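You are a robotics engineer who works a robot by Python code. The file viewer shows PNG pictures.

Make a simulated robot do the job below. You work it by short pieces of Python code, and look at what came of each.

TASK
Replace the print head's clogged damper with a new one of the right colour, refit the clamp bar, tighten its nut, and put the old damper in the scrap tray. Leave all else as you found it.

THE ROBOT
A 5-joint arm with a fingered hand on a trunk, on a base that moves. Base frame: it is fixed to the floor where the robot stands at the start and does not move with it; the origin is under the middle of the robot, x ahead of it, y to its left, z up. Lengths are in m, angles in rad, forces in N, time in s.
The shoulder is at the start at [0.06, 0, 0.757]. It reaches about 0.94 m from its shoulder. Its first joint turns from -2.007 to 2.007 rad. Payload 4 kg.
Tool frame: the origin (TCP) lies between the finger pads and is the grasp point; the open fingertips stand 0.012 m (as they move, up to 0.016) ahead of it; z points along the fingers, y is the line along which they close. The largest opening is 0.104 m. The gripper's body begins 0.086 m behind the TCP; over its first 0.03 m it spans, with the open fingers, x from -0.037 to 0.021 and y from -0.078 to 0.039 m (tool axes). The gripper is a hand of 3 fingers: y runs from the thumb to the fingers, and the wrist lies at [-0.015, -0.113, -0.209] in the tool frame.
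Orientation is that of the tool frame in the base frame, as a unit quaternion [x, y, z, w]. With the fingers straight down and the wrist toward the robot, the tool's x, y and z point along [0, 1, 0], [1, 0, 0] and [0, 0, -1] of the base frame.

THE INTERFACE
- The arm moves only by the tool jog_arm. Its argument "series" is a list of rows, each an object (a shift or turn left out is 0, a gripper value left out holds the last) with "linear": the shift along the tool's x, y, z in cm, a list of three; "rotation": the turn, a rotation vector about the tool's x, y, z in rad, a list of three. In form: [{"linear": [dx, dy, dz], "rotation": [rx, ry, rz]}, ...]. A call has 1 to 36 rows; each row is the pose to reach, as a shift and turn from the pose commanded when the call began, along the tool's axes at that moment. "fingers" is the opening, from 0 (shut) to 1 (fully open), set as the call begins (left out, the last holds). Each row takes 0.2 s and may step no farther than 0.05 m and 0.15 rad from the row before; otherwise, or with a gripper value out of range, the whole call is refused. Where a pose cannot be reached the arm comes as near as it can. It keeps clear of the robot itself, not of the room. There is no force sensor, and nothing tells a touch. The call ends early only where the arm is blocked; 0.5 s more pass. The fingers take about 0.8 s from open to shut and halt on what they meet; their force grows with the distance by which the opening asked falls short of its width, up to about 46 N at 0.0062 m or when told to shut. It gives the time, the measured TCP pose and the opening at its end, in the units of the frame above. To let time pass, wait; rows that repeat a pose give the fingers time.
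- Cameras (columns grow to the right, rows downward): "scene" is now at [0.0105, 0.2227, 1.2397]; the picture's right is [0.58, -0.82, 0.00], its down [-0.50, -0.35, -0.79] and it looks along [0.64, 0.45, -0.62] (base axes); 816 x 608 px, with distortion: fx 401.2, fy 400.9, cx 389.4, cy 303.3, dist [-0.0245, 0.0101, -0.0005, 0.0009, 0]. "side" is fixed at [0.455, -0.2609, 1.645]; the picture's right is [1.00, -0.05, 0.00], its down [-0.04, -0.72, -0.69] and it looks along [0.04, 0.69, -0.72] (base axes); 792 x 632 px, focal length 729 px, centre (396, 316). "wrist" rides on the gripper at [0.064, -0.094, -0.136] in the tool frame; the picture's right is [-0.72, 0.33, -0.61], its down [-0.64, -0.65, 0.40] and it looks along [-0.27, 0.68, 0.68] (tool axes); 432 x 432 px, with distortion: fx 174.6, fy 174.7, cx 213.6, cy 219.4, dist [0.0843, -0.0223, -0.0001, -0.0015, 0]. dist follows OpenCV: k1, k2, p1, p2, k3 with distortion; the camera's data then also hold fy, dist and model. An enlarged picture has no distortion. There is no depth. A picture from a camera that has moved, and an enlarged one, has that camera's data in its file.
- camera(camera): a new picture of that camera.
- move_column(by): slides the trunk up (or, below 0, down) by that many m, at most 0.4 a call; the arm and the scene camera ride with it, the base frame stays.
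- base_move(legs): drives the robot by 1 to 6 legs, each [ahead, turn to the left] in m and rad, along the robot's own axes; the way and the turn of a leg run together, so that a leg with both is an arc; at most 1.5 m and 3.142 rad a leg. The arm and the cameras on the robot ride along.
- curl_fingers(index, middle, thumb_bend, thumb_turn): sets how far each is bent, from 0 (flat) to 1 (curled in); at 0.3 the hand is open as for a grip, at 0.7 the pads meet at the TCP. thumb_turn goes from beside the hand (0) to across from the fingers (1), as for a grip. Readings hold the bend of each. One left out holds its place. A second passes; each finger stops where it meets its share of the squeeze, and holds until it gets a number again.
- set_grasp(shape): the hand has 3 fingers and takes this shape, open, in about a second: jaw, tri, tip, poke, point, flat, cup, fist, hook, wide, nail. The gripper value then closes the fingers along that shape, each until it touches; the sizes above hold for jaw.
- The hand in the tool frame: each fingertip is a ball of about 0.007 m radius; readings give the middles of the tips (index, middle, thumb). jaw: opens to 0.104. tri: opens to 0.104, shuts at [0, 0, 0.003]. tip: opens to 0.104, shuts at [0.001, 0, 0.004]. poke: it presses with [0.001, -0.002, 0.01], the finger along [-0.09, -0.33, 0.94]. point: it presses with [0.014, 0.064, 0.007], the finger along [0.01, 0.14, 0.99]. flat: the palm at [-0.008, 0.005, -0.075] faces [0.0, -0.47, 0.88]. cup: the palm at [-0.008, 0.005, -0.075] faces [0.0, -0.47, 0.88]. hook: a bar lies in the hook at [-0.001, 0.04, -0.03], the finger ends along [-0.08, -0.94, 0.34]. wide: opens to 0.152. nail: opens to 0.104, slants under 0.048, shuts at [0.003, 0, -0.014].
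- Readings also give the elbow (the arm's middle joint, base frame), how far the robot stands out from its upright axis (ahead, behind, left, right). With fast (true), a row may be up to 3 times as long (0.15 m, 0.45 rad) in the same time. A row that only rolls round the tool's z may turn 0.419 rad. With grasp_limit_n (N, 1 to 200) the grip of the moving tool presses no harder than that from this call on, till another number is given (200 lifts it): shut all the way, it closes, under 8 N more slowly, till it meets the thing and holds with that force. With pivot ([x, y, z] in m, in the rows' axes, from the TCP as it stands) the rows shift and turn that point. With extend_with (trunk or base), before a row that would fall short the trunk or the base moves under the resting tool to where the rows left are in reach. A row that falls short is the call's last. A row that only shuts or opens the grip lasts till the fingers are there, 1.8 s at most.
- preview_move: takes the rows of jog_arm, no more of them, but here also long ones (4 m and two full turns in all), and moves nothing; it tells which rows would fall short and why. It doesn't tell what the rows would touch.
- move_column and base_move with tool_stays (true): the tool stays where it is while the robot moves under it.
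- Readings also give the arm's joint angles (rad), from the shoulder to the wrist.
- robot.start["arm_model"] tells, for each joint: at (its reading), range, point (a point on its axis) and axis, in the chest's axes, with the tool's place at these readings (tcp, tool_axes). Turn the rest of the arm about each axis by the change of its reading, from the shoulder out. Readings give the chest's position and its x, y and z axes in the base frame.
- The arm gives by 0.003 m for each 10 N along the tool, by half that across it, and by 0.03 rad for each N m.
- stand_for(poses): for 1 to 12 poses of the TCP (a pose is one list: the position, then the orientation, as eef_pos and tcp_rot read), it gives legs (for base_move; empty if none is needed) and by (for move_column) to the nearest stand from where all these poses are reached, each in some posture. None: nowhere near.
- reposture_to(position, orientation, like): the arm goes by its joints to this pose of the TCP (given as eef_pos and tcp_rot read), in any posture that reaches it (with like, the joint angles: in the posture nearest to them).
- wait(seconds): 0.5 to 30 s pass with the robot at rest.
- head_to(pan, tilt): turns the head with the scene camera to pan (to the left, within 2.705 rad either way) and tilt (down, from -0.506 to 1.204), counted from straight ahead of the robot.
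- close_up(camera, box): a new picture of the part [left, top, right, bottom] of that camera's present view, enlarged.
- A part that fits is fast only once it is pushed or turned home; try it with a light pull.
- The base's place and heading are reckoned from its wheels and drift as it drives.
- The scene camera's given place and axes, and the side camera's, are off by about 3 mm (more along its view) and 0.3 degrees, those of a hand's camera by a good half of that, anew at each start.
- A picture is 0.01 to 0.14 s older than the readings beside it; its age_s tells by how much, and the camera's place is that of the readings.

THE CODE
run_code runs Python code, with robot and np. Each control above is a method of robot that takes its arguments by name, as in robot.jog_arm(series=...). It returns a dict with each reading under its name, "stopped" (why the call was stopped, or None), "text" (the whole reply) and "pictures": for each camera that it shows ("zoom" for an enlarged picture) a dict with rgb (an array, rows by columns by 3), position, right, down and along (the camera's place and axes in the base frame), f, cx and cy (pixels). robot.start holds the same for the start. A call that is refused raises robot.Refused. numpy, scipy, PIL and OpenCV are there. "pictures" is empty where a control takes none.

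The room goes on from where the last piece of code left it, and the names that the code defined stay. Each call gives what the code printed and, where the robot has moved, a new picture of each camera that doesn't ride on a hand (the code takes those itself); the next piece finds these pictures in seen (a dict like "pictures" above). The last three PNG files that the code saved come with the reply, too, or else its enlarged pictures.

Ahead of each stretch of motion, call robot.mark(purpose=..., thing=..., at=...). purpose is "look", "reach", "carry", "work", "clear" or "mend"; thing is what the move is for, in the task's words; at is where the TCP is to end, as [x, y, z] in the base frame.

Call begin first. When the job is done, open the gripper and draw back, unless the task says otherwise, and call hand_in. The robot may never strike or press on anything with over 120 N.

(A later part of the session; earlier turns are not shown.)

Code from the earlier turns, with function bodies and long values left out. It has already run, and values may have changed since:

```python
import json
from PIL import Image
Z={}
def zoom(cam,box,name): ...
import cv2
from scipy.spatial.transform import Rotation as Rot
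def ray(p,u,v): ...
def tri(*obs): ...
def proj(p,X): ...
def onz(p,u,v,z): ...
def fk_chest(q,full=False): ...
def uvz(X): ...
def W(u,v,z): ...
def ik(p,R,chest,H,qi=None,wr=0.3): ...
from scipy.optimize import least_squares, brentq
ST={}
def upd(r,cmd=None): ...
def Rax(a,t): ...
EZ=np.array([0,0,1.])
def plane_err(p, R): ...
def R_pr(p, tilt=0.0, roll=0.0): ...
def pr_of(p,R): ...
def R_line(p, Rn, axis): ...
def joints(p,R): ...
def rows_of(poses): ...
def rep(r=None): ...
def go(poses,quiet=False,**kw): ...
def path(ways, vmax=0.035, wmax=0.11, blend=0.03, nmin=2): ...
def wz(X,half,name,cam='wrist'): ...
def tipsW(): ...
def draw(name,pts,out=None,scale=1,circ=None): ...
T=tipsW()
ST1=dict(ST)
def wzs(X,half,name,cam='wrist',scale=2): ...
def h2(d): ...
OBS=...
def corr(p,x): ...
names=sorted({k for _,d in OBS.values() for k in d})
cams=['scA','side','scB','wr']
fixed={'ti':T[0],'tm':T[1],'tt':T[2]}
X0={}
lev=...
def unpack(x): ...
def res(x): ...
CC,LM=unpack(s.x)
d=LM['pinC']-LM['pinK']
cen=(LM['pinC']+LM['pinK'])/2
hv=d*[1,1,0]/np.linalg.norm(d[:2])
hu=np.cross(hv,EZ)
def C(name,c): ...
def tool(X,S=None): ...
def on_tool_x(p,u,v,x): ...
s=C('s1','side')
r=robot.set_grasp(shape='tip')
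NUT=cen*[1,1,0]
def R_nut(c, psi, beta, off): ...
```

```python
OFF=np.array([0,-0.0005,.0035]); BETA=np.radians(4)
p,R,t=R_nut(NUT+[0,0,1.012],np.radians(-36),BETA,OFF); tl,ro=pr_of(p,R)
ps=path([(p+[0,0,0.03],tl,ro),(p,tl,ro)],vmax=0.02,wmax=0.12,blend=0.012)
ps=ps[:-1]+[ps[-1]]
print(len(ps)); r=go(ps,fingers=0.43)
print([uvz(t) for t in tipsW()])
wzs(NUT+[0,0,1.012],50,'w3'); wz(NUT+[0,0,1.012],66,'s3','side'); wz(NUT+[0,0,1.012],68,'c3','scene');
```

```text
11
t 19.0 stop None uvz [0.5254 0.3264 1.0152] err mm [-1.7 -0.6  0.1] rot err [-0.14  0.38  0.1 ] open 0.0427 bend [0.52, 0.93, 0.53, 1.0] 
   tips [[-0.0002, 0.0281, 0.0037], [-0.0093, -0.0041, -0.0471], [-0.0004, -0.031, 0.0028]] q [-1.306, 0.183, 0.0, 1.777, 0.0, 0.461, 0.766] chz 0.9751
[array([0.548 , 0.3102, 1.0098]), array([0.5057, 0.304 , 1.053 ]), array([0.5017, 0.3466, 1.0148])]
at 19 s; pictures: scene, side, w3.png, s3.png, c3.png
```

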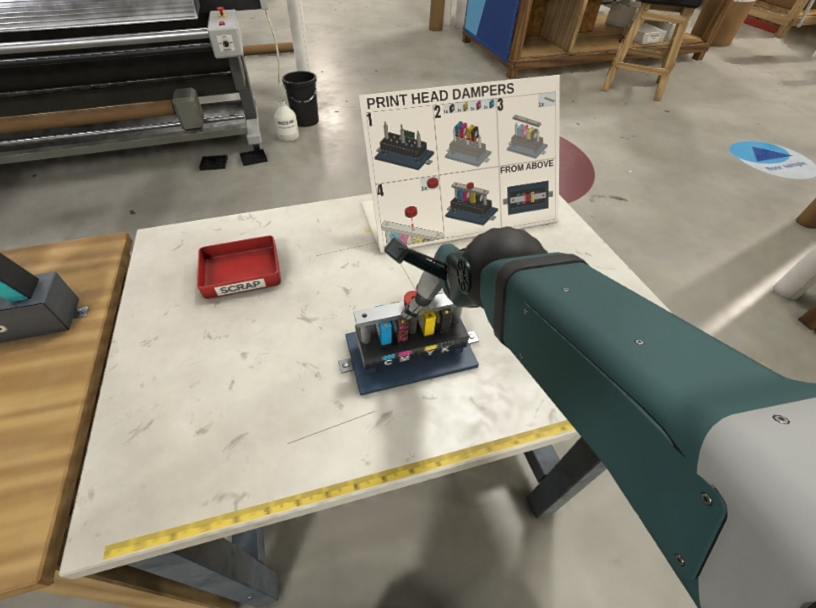

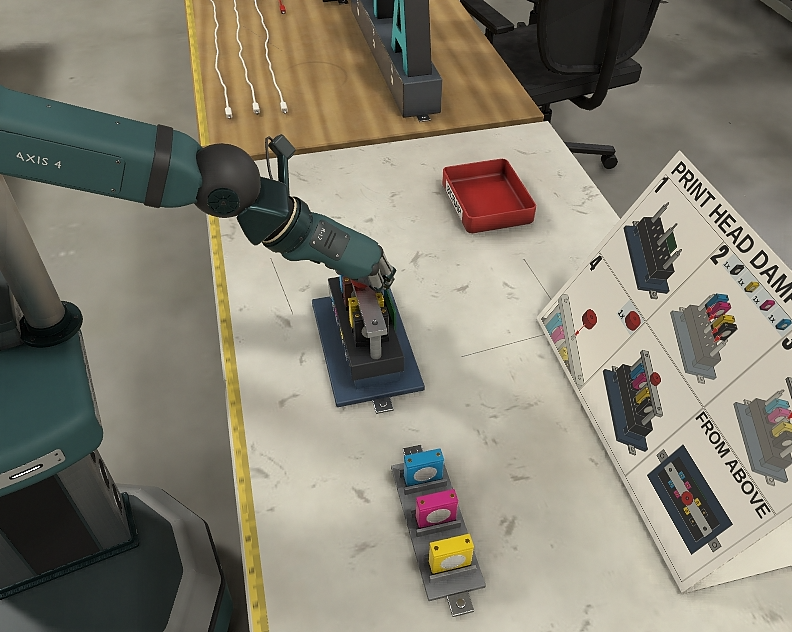

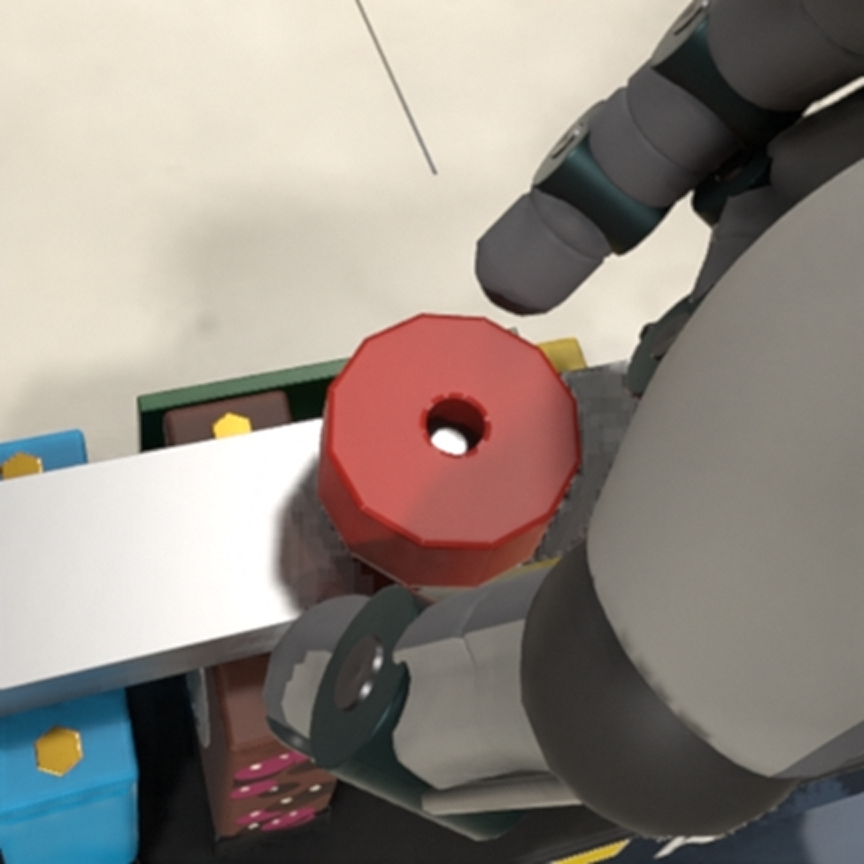

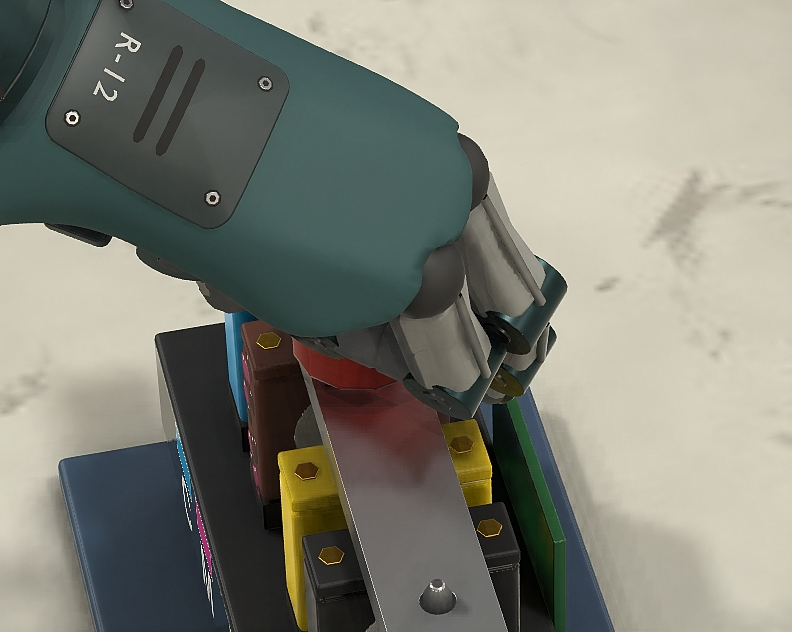

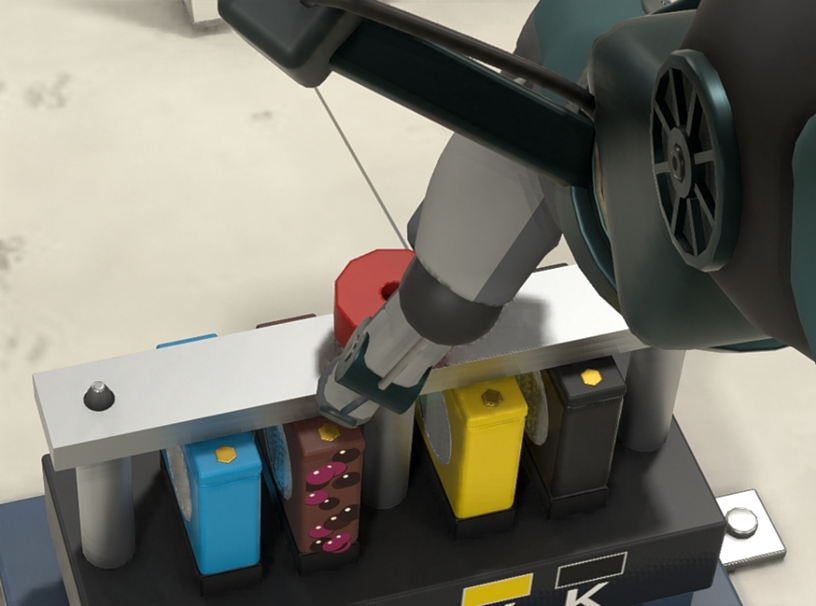

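```python
import re
def u2(u,v): return ((u+.5)/2-.5,(v+.5)/2-.5)
X,e=tri((C('w3','wr'),*u2(455,424)),(C('sd_ref1','side'),373,232),(C('B_head','scB'),418,75)); print(uvz(X),e, uvz(onz(C('w3','wr'),*u2(455,424),1.0185)))
for k,uv in {'Cf':(58,750),'Mb':(232,427),'Cb':(21,467)}.items(): print(k,uvz(onz(C('w3','wr'),*u2(*uv),LM[k][2])-LM[k])*1000)
for lin in ([0,0,0],[100,0,0],[0,100,0]):
    print(robot.preview_move(series=[{'linear':lin}])['text'])
print(tipsW()); print([ST['cp']+ST['cR']@np.array(t) for t in ST['r']['fingertips']])
```

```text
[0.5269 0.3282 1.0186] [0.0009, 0.0004, 0.0006] [0.5261 0.3279 1.0185]
Cf [-1.1153 -0.9843  0.    ]
Mb [-0.8134 -0.8844  0.    ]
Cb [-0.7092 -0.8447  0.    ]
every row is in reach
fingertips at the last pose, as now bent (base frame): [[0.482, 0.409, 1.01], [0.441, 0.395, 1.053], [0.429, 0.437, 1.015]]
would fall short: row 1 (row 1: the arm can't take that pose from this posture; short by 0.964 m and 0.017 rad; no clear posture reaches the last pose from here; with extend_with the robot looks for a place from which the rows are in reach)
fingertips at the last pose, as now bent (base frame): [[0.925, 1.177, 1.472], [0.884, 1.163, 1.515], [0.872, 1.205, 1.477]]
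would fall short: row 1 (row 1: the arm can't take that pose from this posture; short by 0.951 m and 0.035 rad; no clear posture reaches the last pose from here; with extend_with the robot looks for a place from which the rows are in reach)
fingertips at the last pose, as now bent (base frame): [[1.363, -0.058, 0.94], [1.322, -0.072, 0.983], [1.31, -0.03, 0.945]]
[array([0.4795, 0.4083, 1.0098]), array([0.4391, 0.3941, 1.053 ]), array([0.4271, 0.4352, 1.0148])]
[array([0.481 , 0.4091, 1.0097]), array([0.4404, 0.3949, 1.0527]), array([0.4287, 0.4362, 1.0146])]
at 19 s; pictures: scene, side
```

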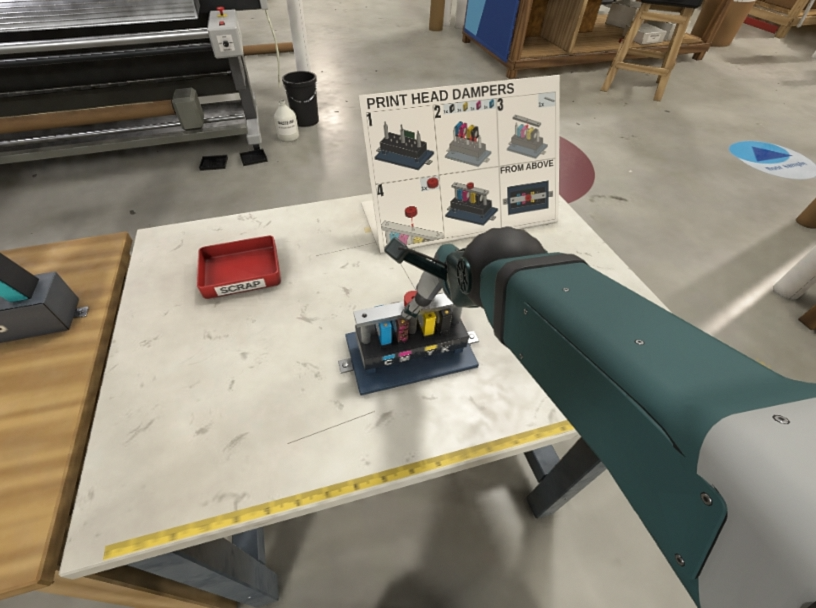

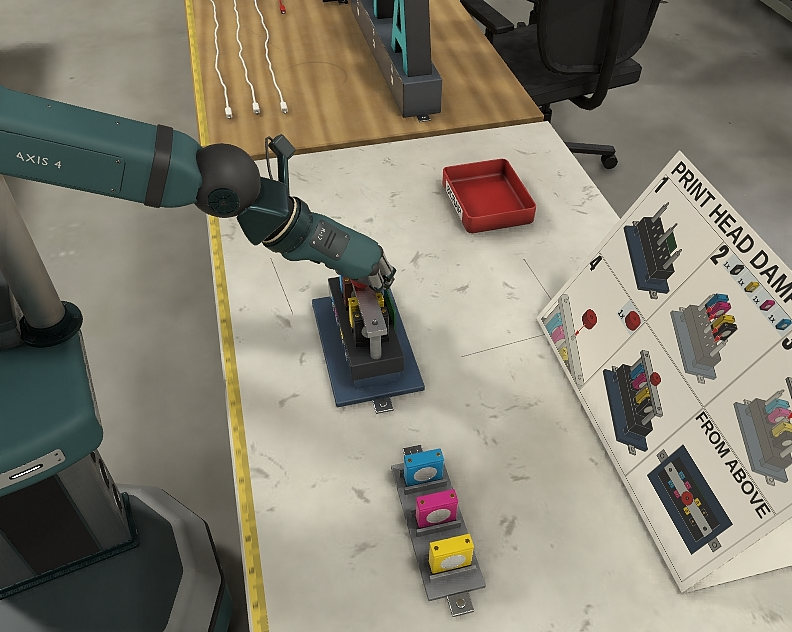

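```python
rng_=np.random.default_rng(0)
def sync(n=8,show=True):
    F=np.array(ST['r']['fingertips']); obs=[]
    for i in range(n):
        l=rng_.normal(size=3); l*= (1.5 if i%2 else 0.02)/np.linalg.norm(l)
        t=robot.preview_move(series=[{'linear':(100*l).tolist()}])['text']
        m=re.search(r'\(base frame\): (\[\[.*\]\])',t); obs.append((l,np.array(json.loads(m.group(1)))))
    f=lambda x:np.concatenate([(ST['cp']+x[:3]+(Rot.from_rotvec(x[3:]).as_matrix()@ST['cR']@(F+l).T).T-Y).ravel() for l,Y in obs])
    x=least_squares(f,np.zeros(6)).x
    ST['cp']=ST['cp']+x[:3]; ST['cR']=Rot.from_rotvec(x[3:]).as_matrix()@ST['cR']
    if show: print('sync',(1000*uvz(x[:3])).round(1),np.degrees(uvz(x[3:])).round(2))
sync(10)
WC=np.r_[ST1['R'].T@CC['wr'][:3],ST1['R'].T@CC['wr'][3:]]
def CW(p,R=None):
    R=ST['R'] if R is None else R
    return corr(p,np.r_[R@WC[:3],R@WC[3:]])
print(uvz(onz(CW(Z['w3']),*u2(455,424),1.0185)))
NUT=W(0.5269,0.3283,0)
def stroke(a,b,z0,z1=None,step=6.0,c=None):
    z1=z0 if z1 is None else z1; c=NUT if c is None else c
    # even steps in the hand's total turn
    g=np.linspace(a,b,81); PR=[R_nut(c+[0,0,z0+(z1-z0)*(x-a)/(b-a)],np.radians(x),BETA,OFF) for x in g]
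    s=np.r_[0,np.cumsum([Rot.from_matrix(PR[i+1][1]@PR[i][1].T).magnitude() for i in range(80)])]
    n=int(np.ceil(np.degrees(s[-1])/step)); xs=np.interp(np.linspace(0,s[-1],n+1)[1:],s,g)
    return [R_nut(c+[0,0,z0+(z1-z0)*(x-a)/(b-a)],np.radians(x),BETA,OFF)[:2] for x in xs]
robot.mark(purpose='work',thing='clamp bar nut: unscrew',at=(NUT+[0,0,1.015]).tolist())
p0=R_nut(NUT+[0,0,1.012],np.radians(-36),BETA,OFF)[:2]
r=go([p0],fingers=0.0,grasp_limit_n=35)
print([uvz(t) for t in tipsW()])
wzs(NUT+[0,0,1.012],50,'w4'); 
r=go(stroke(-36,-16,1.012,step=5))
print([uvz(t) for t in tipsW()])
wzs(NUT+[0,0,1.012],50,'w5'); wz(NUT+[0,0,1.012],68,'c5','scene');
```

```text
sync [0.5 0.  0.4] [ 0.02  0.04 -0.01]
[0.5265 0.3273 1.0185]
t 19.7 stop None uvz [0.5259 0.3272 1.0151] err mm [-0.6  0.6  0. ] rot err [-0.13  0.37  0.13] open 0.0277 bend [0.58, 0.93, 0.59, 1.0] 
   tips [[0.0, 0.021, 0.0051], [-0.0093, -0.0041, -0.0471], [-0.0003, -0.023, 0.003]] q [-1.304, 0.182, 0.0, 1.78, 0.0, 0.459, 0.766] chz 0.9751
[array([0.5434, 0.3161, 1.009 ]), array([0.5062, 0.3047, 1.0529]), array([0.5085, 0.3425, 1.014 ])]
t 21.4 stop None uvz [0.5286 0.327  1.0148] err mm [ 1.2 -0.5 -0.6] rot err [-0.05 -0.15 -0.11] open 0.0189 bend [0.61, 1.0, 0.6, 1.0] 
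   tips [[-0.0002, 0.0175, 0.0035], [-0.0091, -0.0023, -0.0583], [0.0003, -0.0198, 0.0025]] q [-1.323, 0.267, 0.0, 1.6, 0.0, 0.672, 0.328] chz 0.9751
[array([0.545 , 0.3218, 1.0102]), array([0.5236, 0.308 , 1.0705]), array([0.51  , 0.3341, 1.0137])]
at 21 s; pictures: scene, side, w4.png, w5.png, c5.png
```

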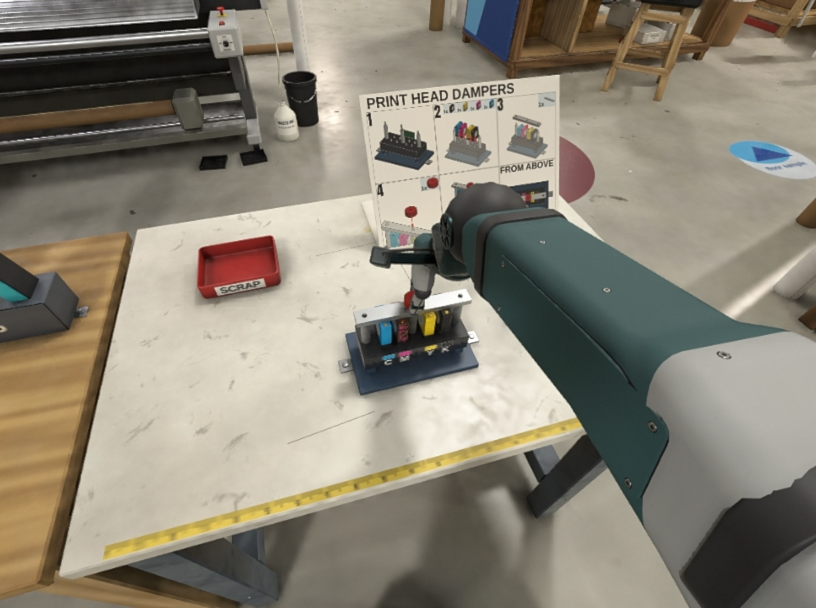

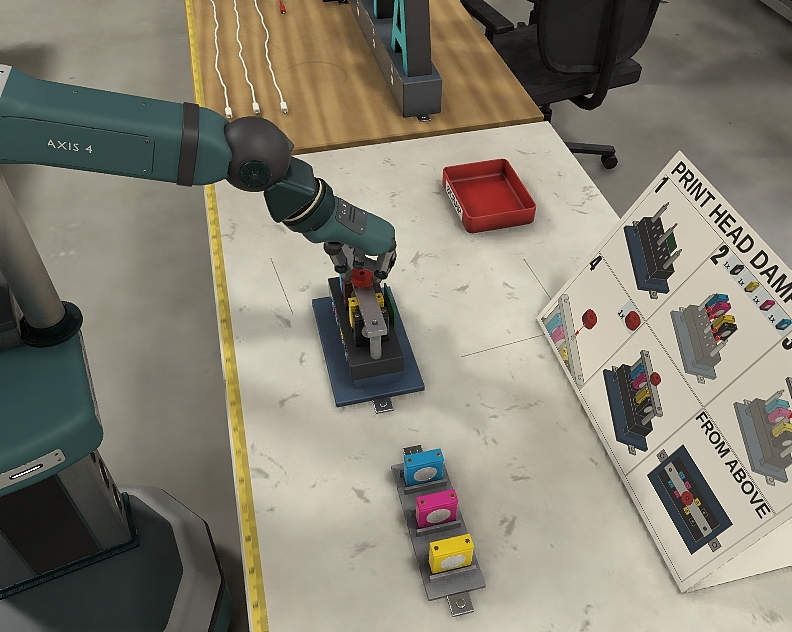

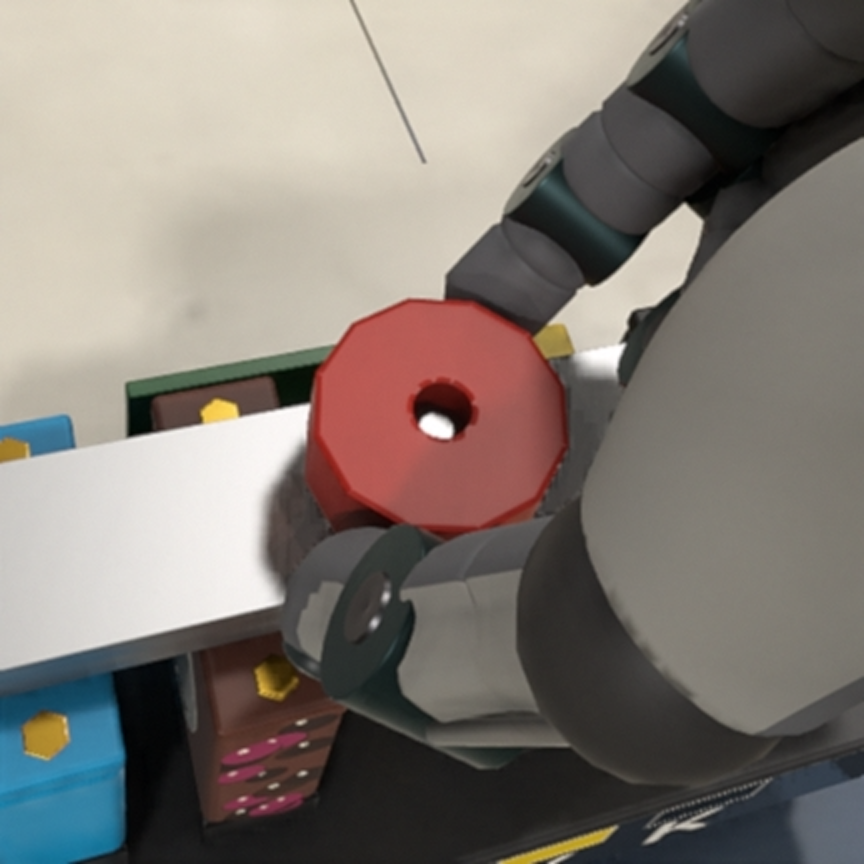

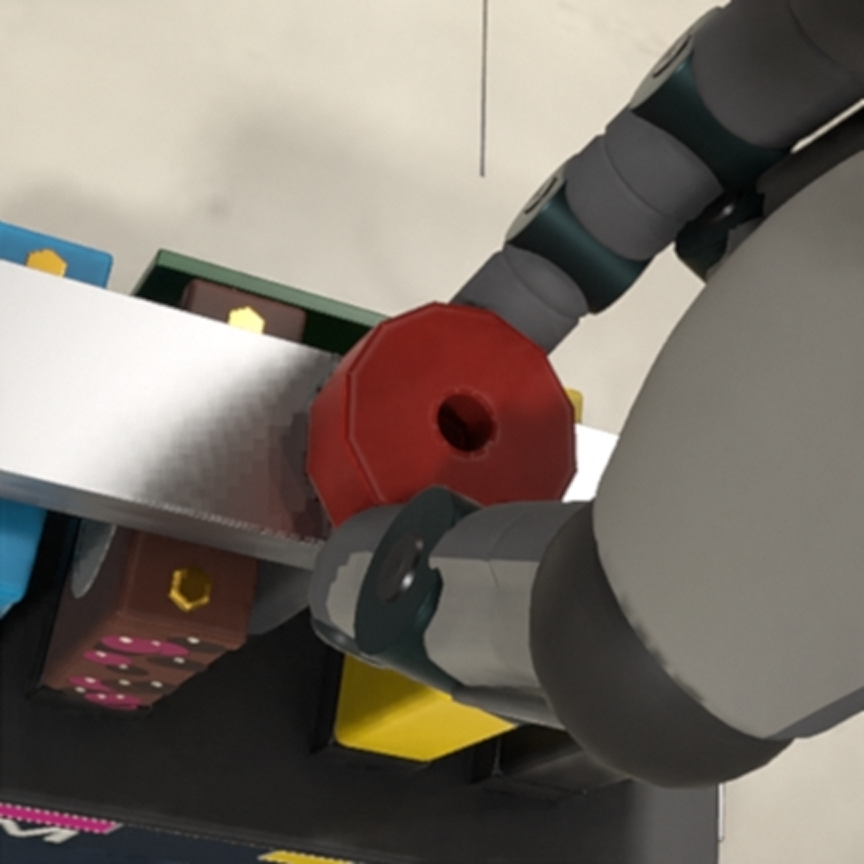

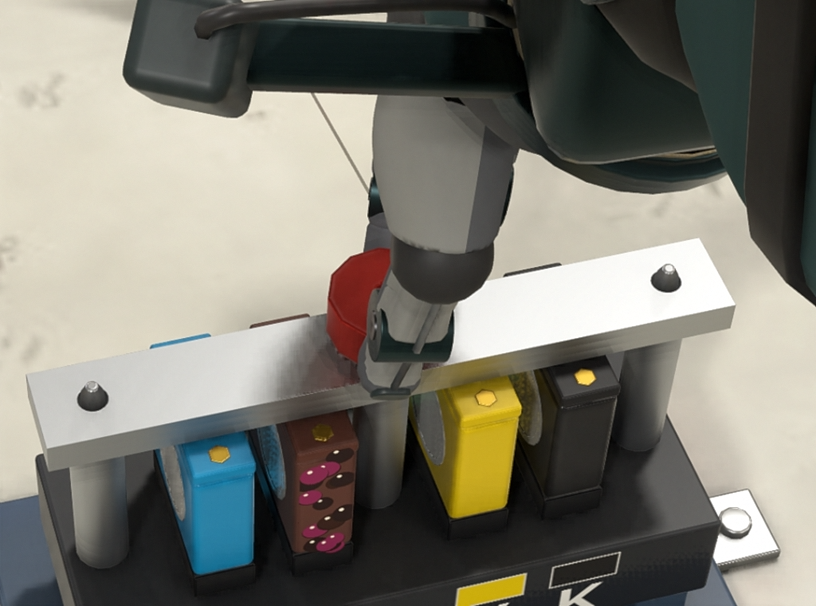

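```python
wz(NUT+[0,0,1.012],66,'s5','side')
im=Z['s5']['rgb']; c=proj(corr(Z['s5'],CC['side']),NUT+[0,0,1.012]); print(c)
def crop(name,c,h,sc,out):
    im=Z[name]['rgb']; x0=max(0,int(c[0]-h)); y0=max(0,int(c[1]-h)); Image.fromarray(cv2.resize(im[y0:y0+2*h,x0:x0+2*h],None,fx=sc,fy=sc,interpolation=cv2.INTER_CUBIC)).save(out+'.png'); return x0,y0
print(crop('s5',c,150,3,'s5c'))
print(ST['r']['text'])
```

```text
[364.5727 324.9385]
(214, 174)
time_s: 21.4
eef_pos: [0.4572, 0.421, 1.0148]
tcp_rot: [0.753, 0.65, 0.047, -0.085]
opening: 0.0189
shape: tip
bend: [0.61, 1.0, 0.6, 1.0]
fingertips: [[-0.0002, 0.0175, 0.0035], [-0.0091, -0.0023, -0.0583], [0.0003, -0.0198, 0.0025]]
joint angles: [-1.323, 0.267, 0.0, 1.6, 0.0, 0.672, 0.328]
elbow: [0.0034, 0.3392, 1.2936]
joints allow a turn about the tool's z of: [0.0, 0.0]
trunk travel left (down, up): [-0.49, 0.5]
robot x, y, heading: [-0.1425, 0.3805, -1.206]
stands out: [0.286, 0.286, 0.617, 0.326]
chest position: [-0.1444, 0.3806, 0.9751]
chest axes: [[0.3608, -0.9326, -0.0001], [0.9326, 0.3608, -0.0003], [0.0003, 0.0, 1.0]]
head pan, tilt: [1.119, 0.848]
at 21 s; pictures: s5.png, s5c.png
```

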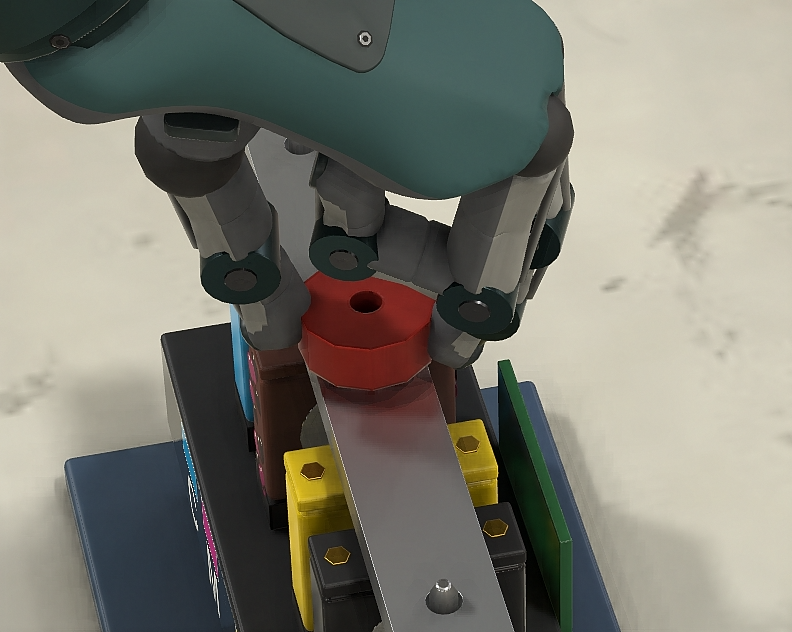

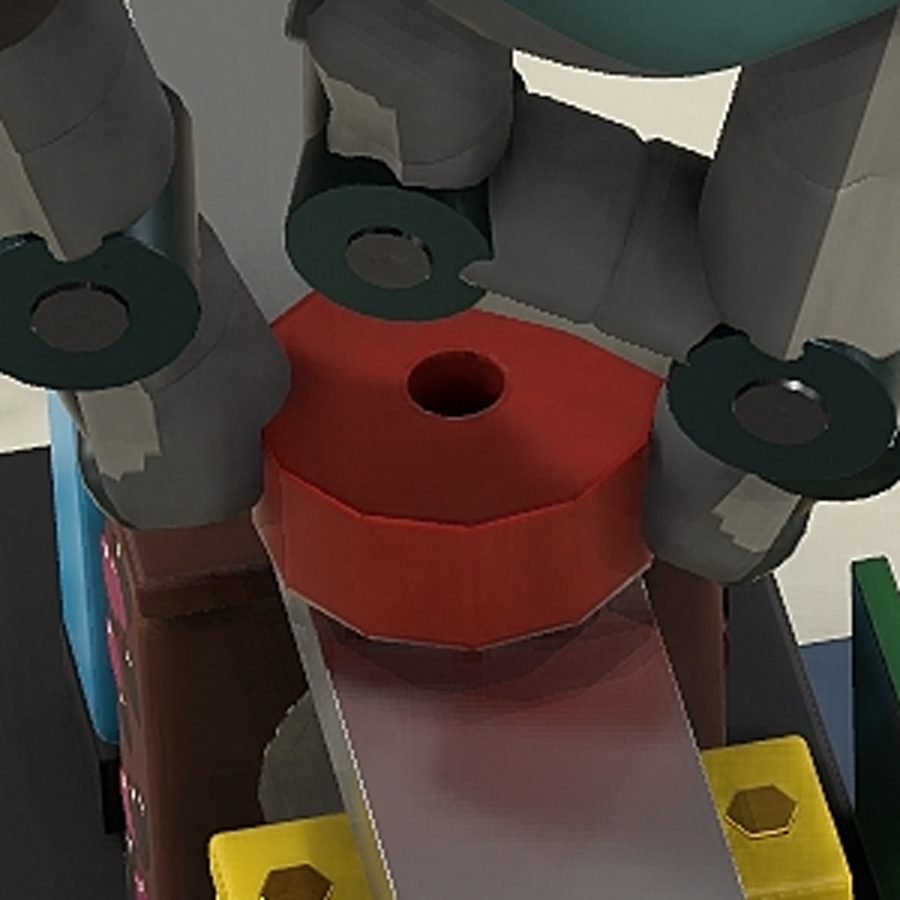

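```python
def vang(p,uvs,z,c=None):
    Xs=np.array([onz(p,*uv,z) for uv in uvs])
    if c is None:
        A=np.c_[2*Xs[:,:2],np.ones(len(Xs))]; s=np.linalg.lstsq(A,(Xs[:,:2]**2).sum(1),rcond=None)[0]; c=np.r_[s[:2],z]
    d=np.array([uvz(X-c) for X in Xs]); a=np.degrees(np.arctan2(d[:,1],d[:,0]))
    print(uvz(c),(a%30).round(1),(1000*np.hypot(d[:,0],d[:,1])).round(1))
vang(CW(Z['w3'],R_nut(NUT+[0,0,1.012],np.radians(-36),BETA,OFF)[1]),[u2(*x) for x in [(425,314),(486,318),(541,347),(575,396),(579,454),(551,510),(494,544),(425,542),(365,508),(329,451),(329,388),(366,337)]],1.0185)
vang(CW(Z['w5']),[u2(*x) for x in [(441,303),(491,311),(540,347),(572,400),(576,461),(348,433),(357,374),(394,324),(372,493)]],1.0185)
s=corr(Z['s5'],CC['side']); f3=lambda u,v:(214+(u+.5)/3-.5,174+(v+.5)/3-.5)
vang(s,[f3(*x) for x in [(470,524),(358,513),(578,497),(281,467),(648,440)]],1.0185,onz(s,*f3(456,384),1.0185))
```

```text
[0.5266 0.3273 1.0185] [27.8 28.4 29.2  0.8  1.9  0.8  0.1  0.4  0.9  0.6  0.3 28.9] [14.3 14.5 14.7 14.8 14.5 14.5 14.6 14.5 14.5 14.6 14.7 14.6]
[0.5269 0.3275 1.0185] [19.5 23.9 24.9 25.8 25.7 18.7 20.7 17.4 16.1] [14.6 14.7 14.5 14.5 14.  14.6 14.  14.  14.7]
[0.5274 0.3283 1.0185] [21.4 20.  23.  21.4 22.7] [14.5 14.8 14.7 14.8 14.8]
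at 21 s; pictures: none, as the robot has not moved
```

```python
r=go(stroke(-16,38,1.012,1.0125,step=7.5),grasp_limit_n=12,fingers=0.0)
print([uvz(t) for t in tipsW()])
wzs(NUT+[0,0,1.012],50,'w6'); wz(NUT+[0,0,1.012],66,'s6','side');c=proj(corr(Z['s6'],CC['side']),NUT+[0,0,1.012]); print(crop('s6',c,150,3,'s6c'))
```

```text
t 23.9 stop None uvz [0.5269 0.3307 1.0155] err mm [ 0.4  0.6 -0. ] rot err [ 0.08  0.06 -0.  ] open 0.0216 bend [0.6, 1.0, 0.61, 1.0] 
   tips [[0.0011, 0.018, 0.0041], [-0.0091, -0.0018, -0.059], [-0.0003, -0.0203, 0.0035]] q [-1.396, 0.211, 0.0, 1.709, 0.0, 0.487, -0.798] chz 0.9752
[array([0.542 , 0.3401, 1.0101]), array([0.517 , 0.3486, 1.0716]), array([0.5113, 0.3174, 1.014 ])]
(214, 174)
at 24 s; pictures: scene, side, w6.png, s6.png, s6c.png
```

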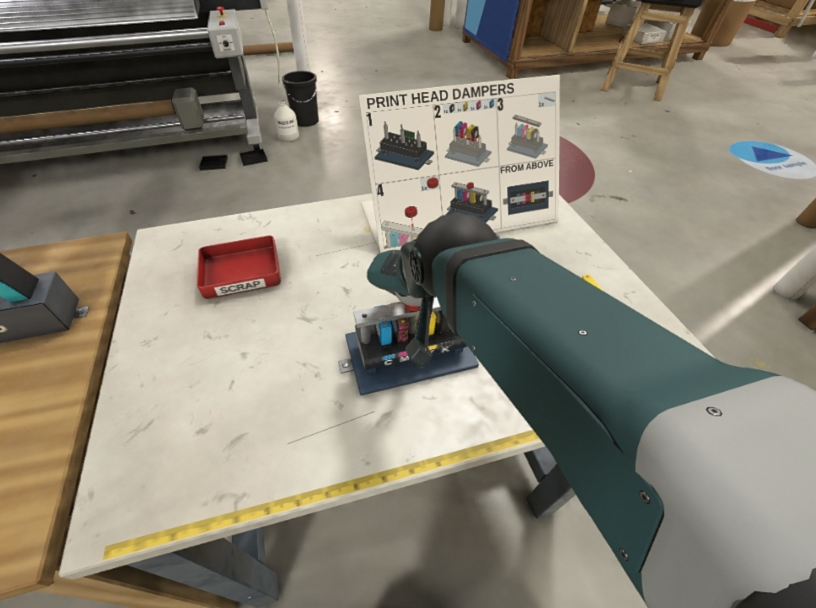

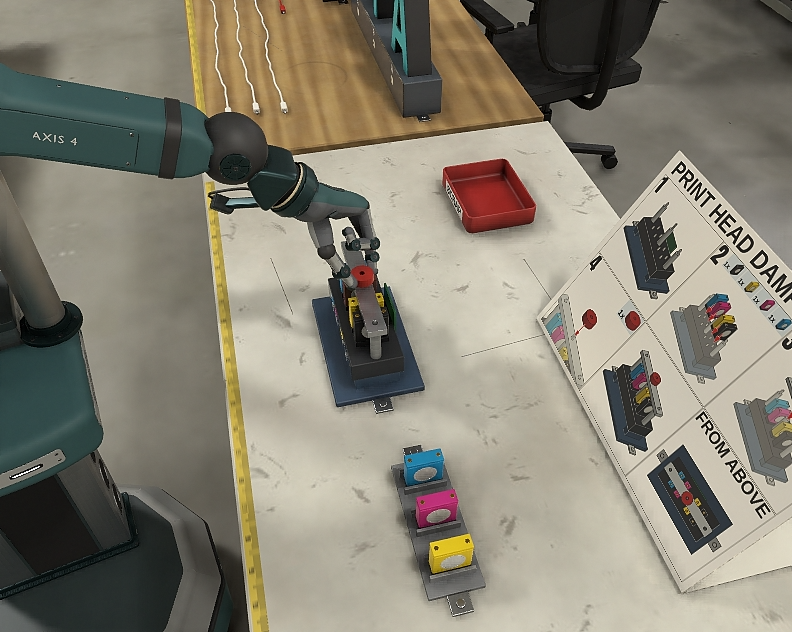

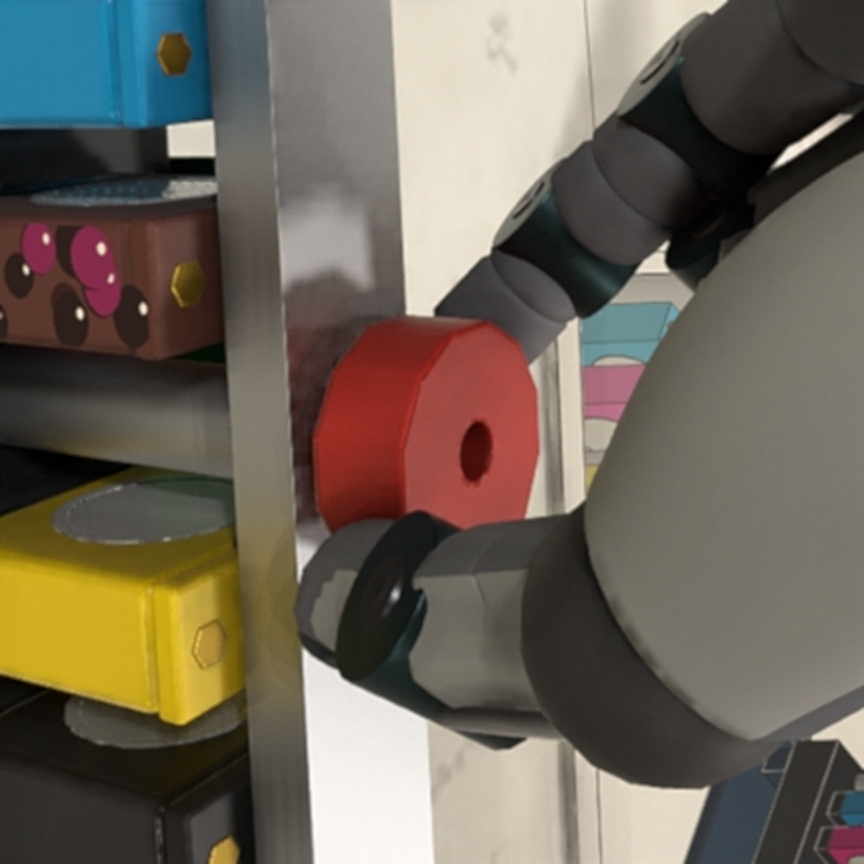

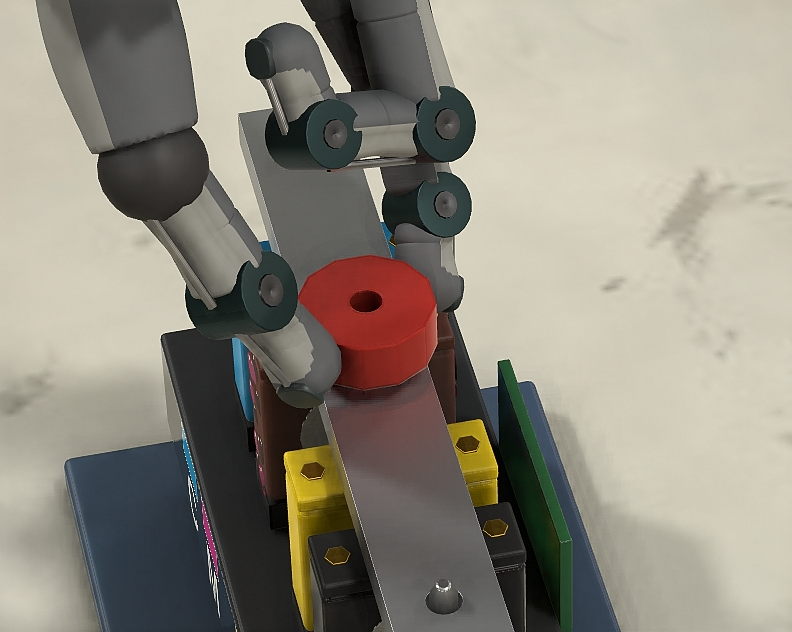

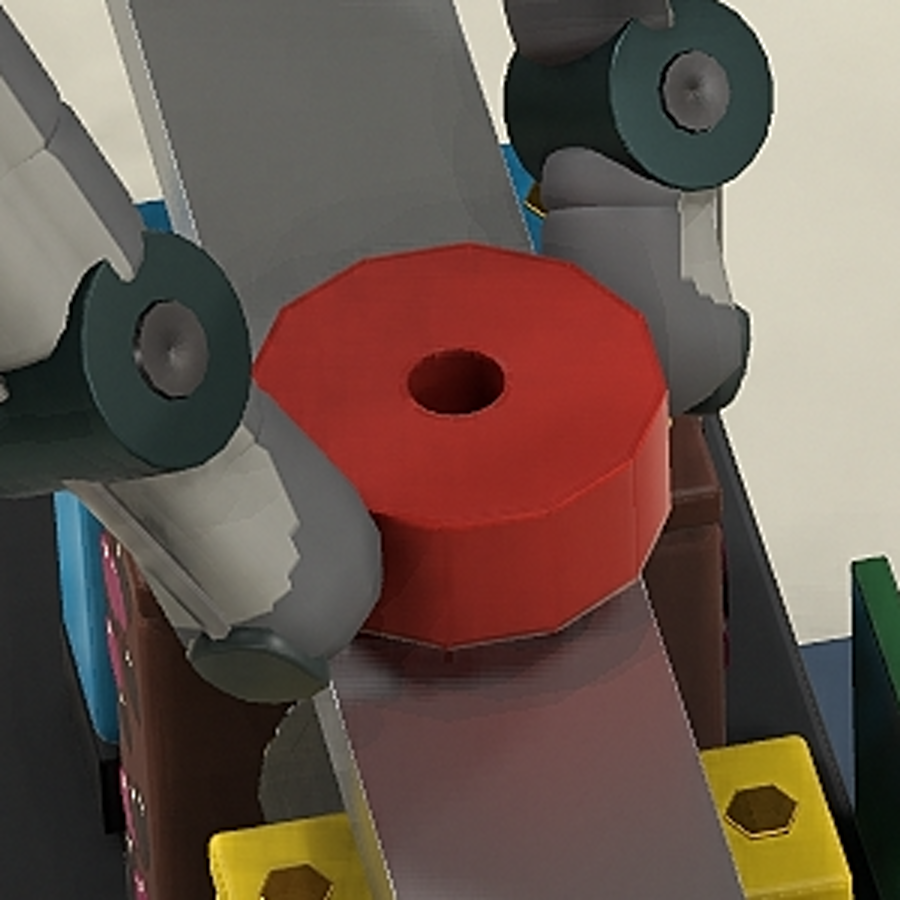

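```python
SBOX=None
def side_nut(name='sn'):
    p=wz(W(0.5269,0.3283,1.012),66,name,'side'); im=p['rgb'].astype(float)
    red=(im[...,0]>1.8*im[...,1])&(im[...,0]>1.8*im[...,2])
    # hole: dark blob near the expected place
    sub=im[240:325,340:392]; R_=sub[...,0]; top=np.percentile(R_,75)
    m=((R_<0.72*top)&(R_>1.5*sub[...,1])).astype(np.uint8)
    m=cv2.morphologyEx(m,cv2.MORPH_OPEN,np.ones((3,3)))
    n,lab,st,ce=cv2.connectedComponentsWithStats(m)
    if n<2: return None
    i=1+np.argmax(st[1:,4]); return (340+ce[i][0],240+ce[i][1],st[i,4])
print(side_nut())
TURN=[74.0]
def back(a,b,z0,z1,op=0.38,c=None):
    ps=stroke(a,a+0.03*(b-a),z0,z0,step=9,c=c)+stroke(a+0.03*(b-a),a+0.95*(b-a),z0,z1,step=14,c=c)+stroke(a+0.95*(b-a),b,z1,step=14,c=c)
    return go(ps,quiet=True,fingers=op,fast=True)
def drive(a,b,z0,z1,F=10,step=8.3,c=None):
    p0=R_nut((NUT if c is None else c)+[0,0,z0],np.radians(a),BETA,OFF)[:2]
    return go([p0]+stroke(a,b,z0,z1,step=step,c=c),quiet=True,fingers=0.0,grasp_limit_n=F)
zz=1.0125; a=38
for k in range(2):
    back(a,-40,zz,1.0115); rep()
    drive(-40,40,1.0115,1.0135); rep(); a=40; zz=1.0135
    TURN.append(80); print(sum(TURN),side_nut('sn%d'%k))
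```

```text
(np.float64(365.64), np.float64(301.03090909090906), np.int32(550))
t 26.1 stop None uvz [0.5249 0.3261 1.0155] err mm [-1.2 -0.3  1.1] rot err [ 0.1  -0.14 -0.06] open 0.0368 bend [0.54, 0.93, 0.55, 1.0] 
   tips [[-0.0003, 0.0269, 0.0043], [-0.0087, -0.005, -0.0483], [-0.0001, -0.0279, 0.0027]] q [-1.302, 0.154, 0.0, 1.85, 0.0, 0.363, 0.871] chz 0.9751
t 29.9 stop None uvz [0.527  0.3292 1.0152] err mm [ 0.6 -1.  -1.3] rot err [-0.02  0.17  0.07] open 0.0232 bend [0.6, 1.0, 0.6, 1.0] 
   tips [[0.0002, 0.0182, 0.0043], [-0.0079, -0.0017, -0.0594], [0.0002, -0.02, 0.0026]] q [-1.398, 0.197, 0.0, 1.735, 0.0, 0.45, -0.845] chz 0.9751
154.0 (np.float64(365.82), np.float64(300.48727272727274), np.int32(550))
t 32.1 stop None uvz [0.5247 0.3264 1.0156] err mm [-1.5 -0.1  1.2] rot err [-0.01 -0.06 -0.16] open 0.0405 bend [0.54, 0.93, 0.54, 1.0] 
   tips [[0.0001, 0.0274, 0.0041], [-0.0091, -0.004, -0.0482], [-0.0003, -0.0274, 0.0033]] q [-1.302, 0.154, 0.0, 1.848, 0.0, 0.363, 0.873] chz 0.9751
t 36.1 stop None uvz [0.5269 0.3299 1.0158] err mm [ 0.5 -0.2 -0.7] rot err [-0.04 -0.08  0.13] open 0.0248 bend [0.6, 1.0, 0.6, 1.0] 
   tips [[0.0004, 0.0188, 0.0044], [-0.0087, -0.0017, -0.0592], [0.0003, -0.0205, 0.0034]] q [-1.4, 0.195, 0.0, 1.737, 0.0, 0.445, -0.848] chz 0.9751
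234.0 (np.float64(365.7490774907749), np.float64(299.9077490774908), np.int32(542))
at 36 s; pictures: scene, side, sn.png, sn0.png, sn1.png
```

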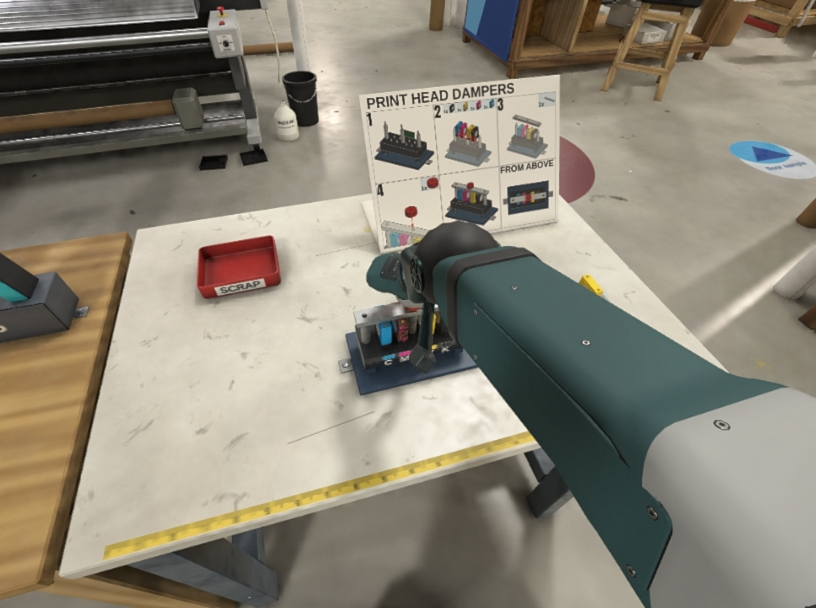

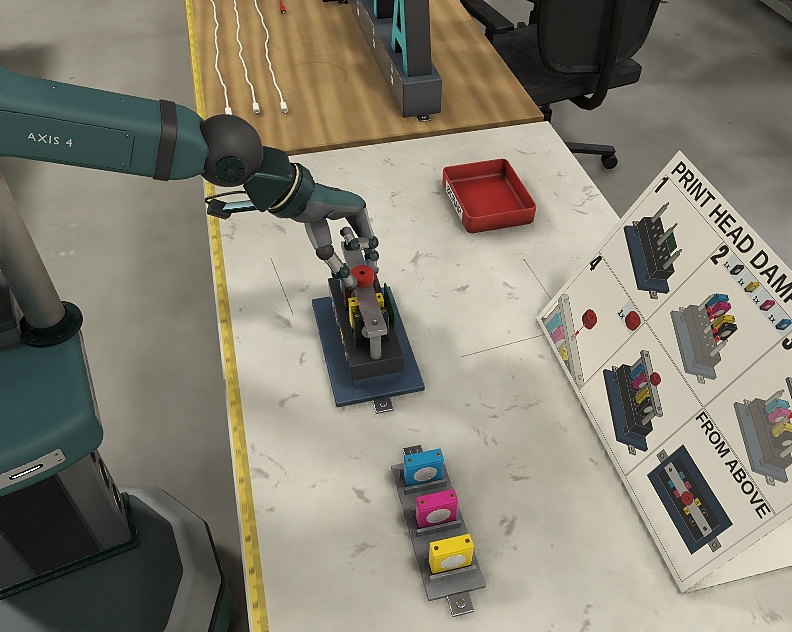

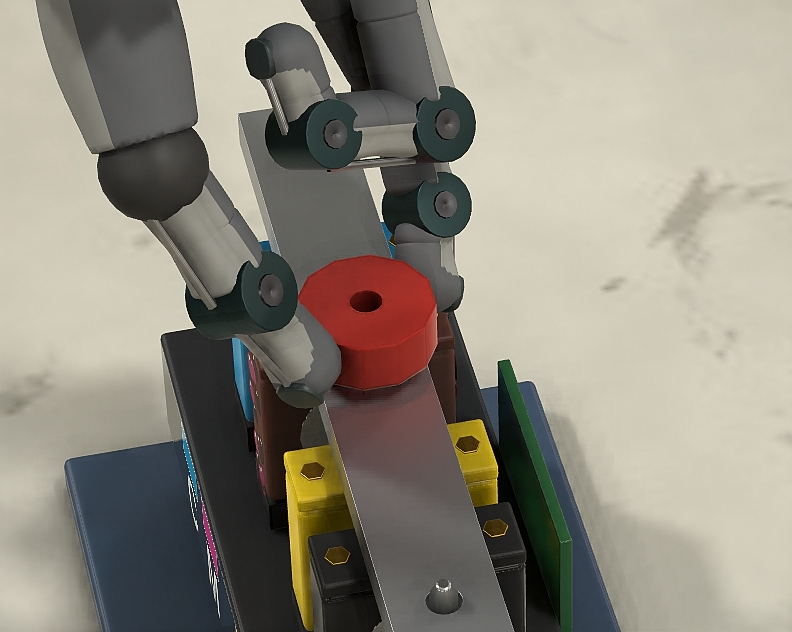

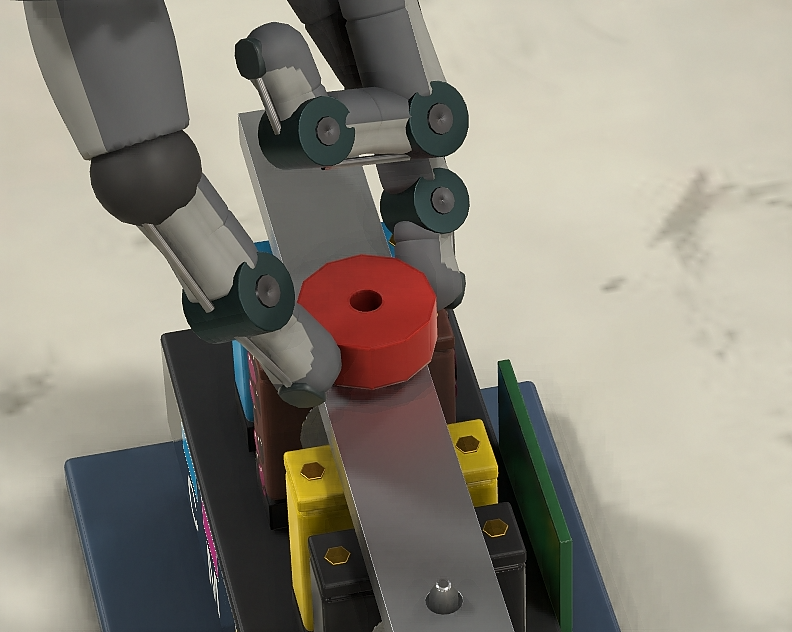

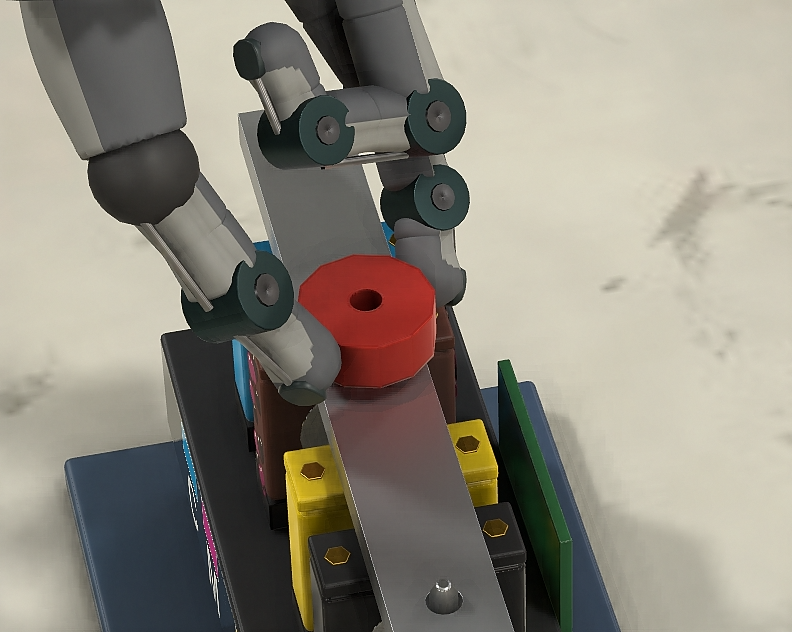

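```python
HIST=[301.03,300.49,299.91]
def unscrew(n):
    global zz
    for k in range(n):
        rise=(301.6-HIST[-1])/3450
        back(40,-40,zz,1.0108+rise)
        zz=1.0138+rise
        r=drive(-40,40,1.0108+rise,zz)
        s=side_nut('sn%d'%(k%2)); print(len(HIST)+1,r['time_s'],r['stopped'],r['opening'],round(ST['p'][2],4),s)
        if s is None: break
        HIST.append(s[1])
        if r['stopped'] or abs(HIST[-2]-HIST[-1]-0.57)>0.5: break
unscrew(5)
```

```text
4 42.3 None 0.0212 1.0159 (np.float64(365.69117647058823), np.float64(299.1470588235294), np.int32(544))
5 48.6 None 0.0261 1.0174 (np.float64(365.5644283121597), np.float64(298.475499092559), np.int32(551))
6 53.9 None 0.0222 1.0176 (np.float64(365.67335766423355), np.float64(297.85036496350364), np.int32(548))
7 60.1 None 0.0247 1.0165 (np.float64(365.5379061371841), np.float64(297.22563176895306), np.int32(554))
8 65.5 None 0.0235 1.0169 (np.float64(365.5863309352518), np.float64(296.64568345323744), np.int32(556))
at 65 s; pictures: scene, side, sn1.png, sn0.png
```

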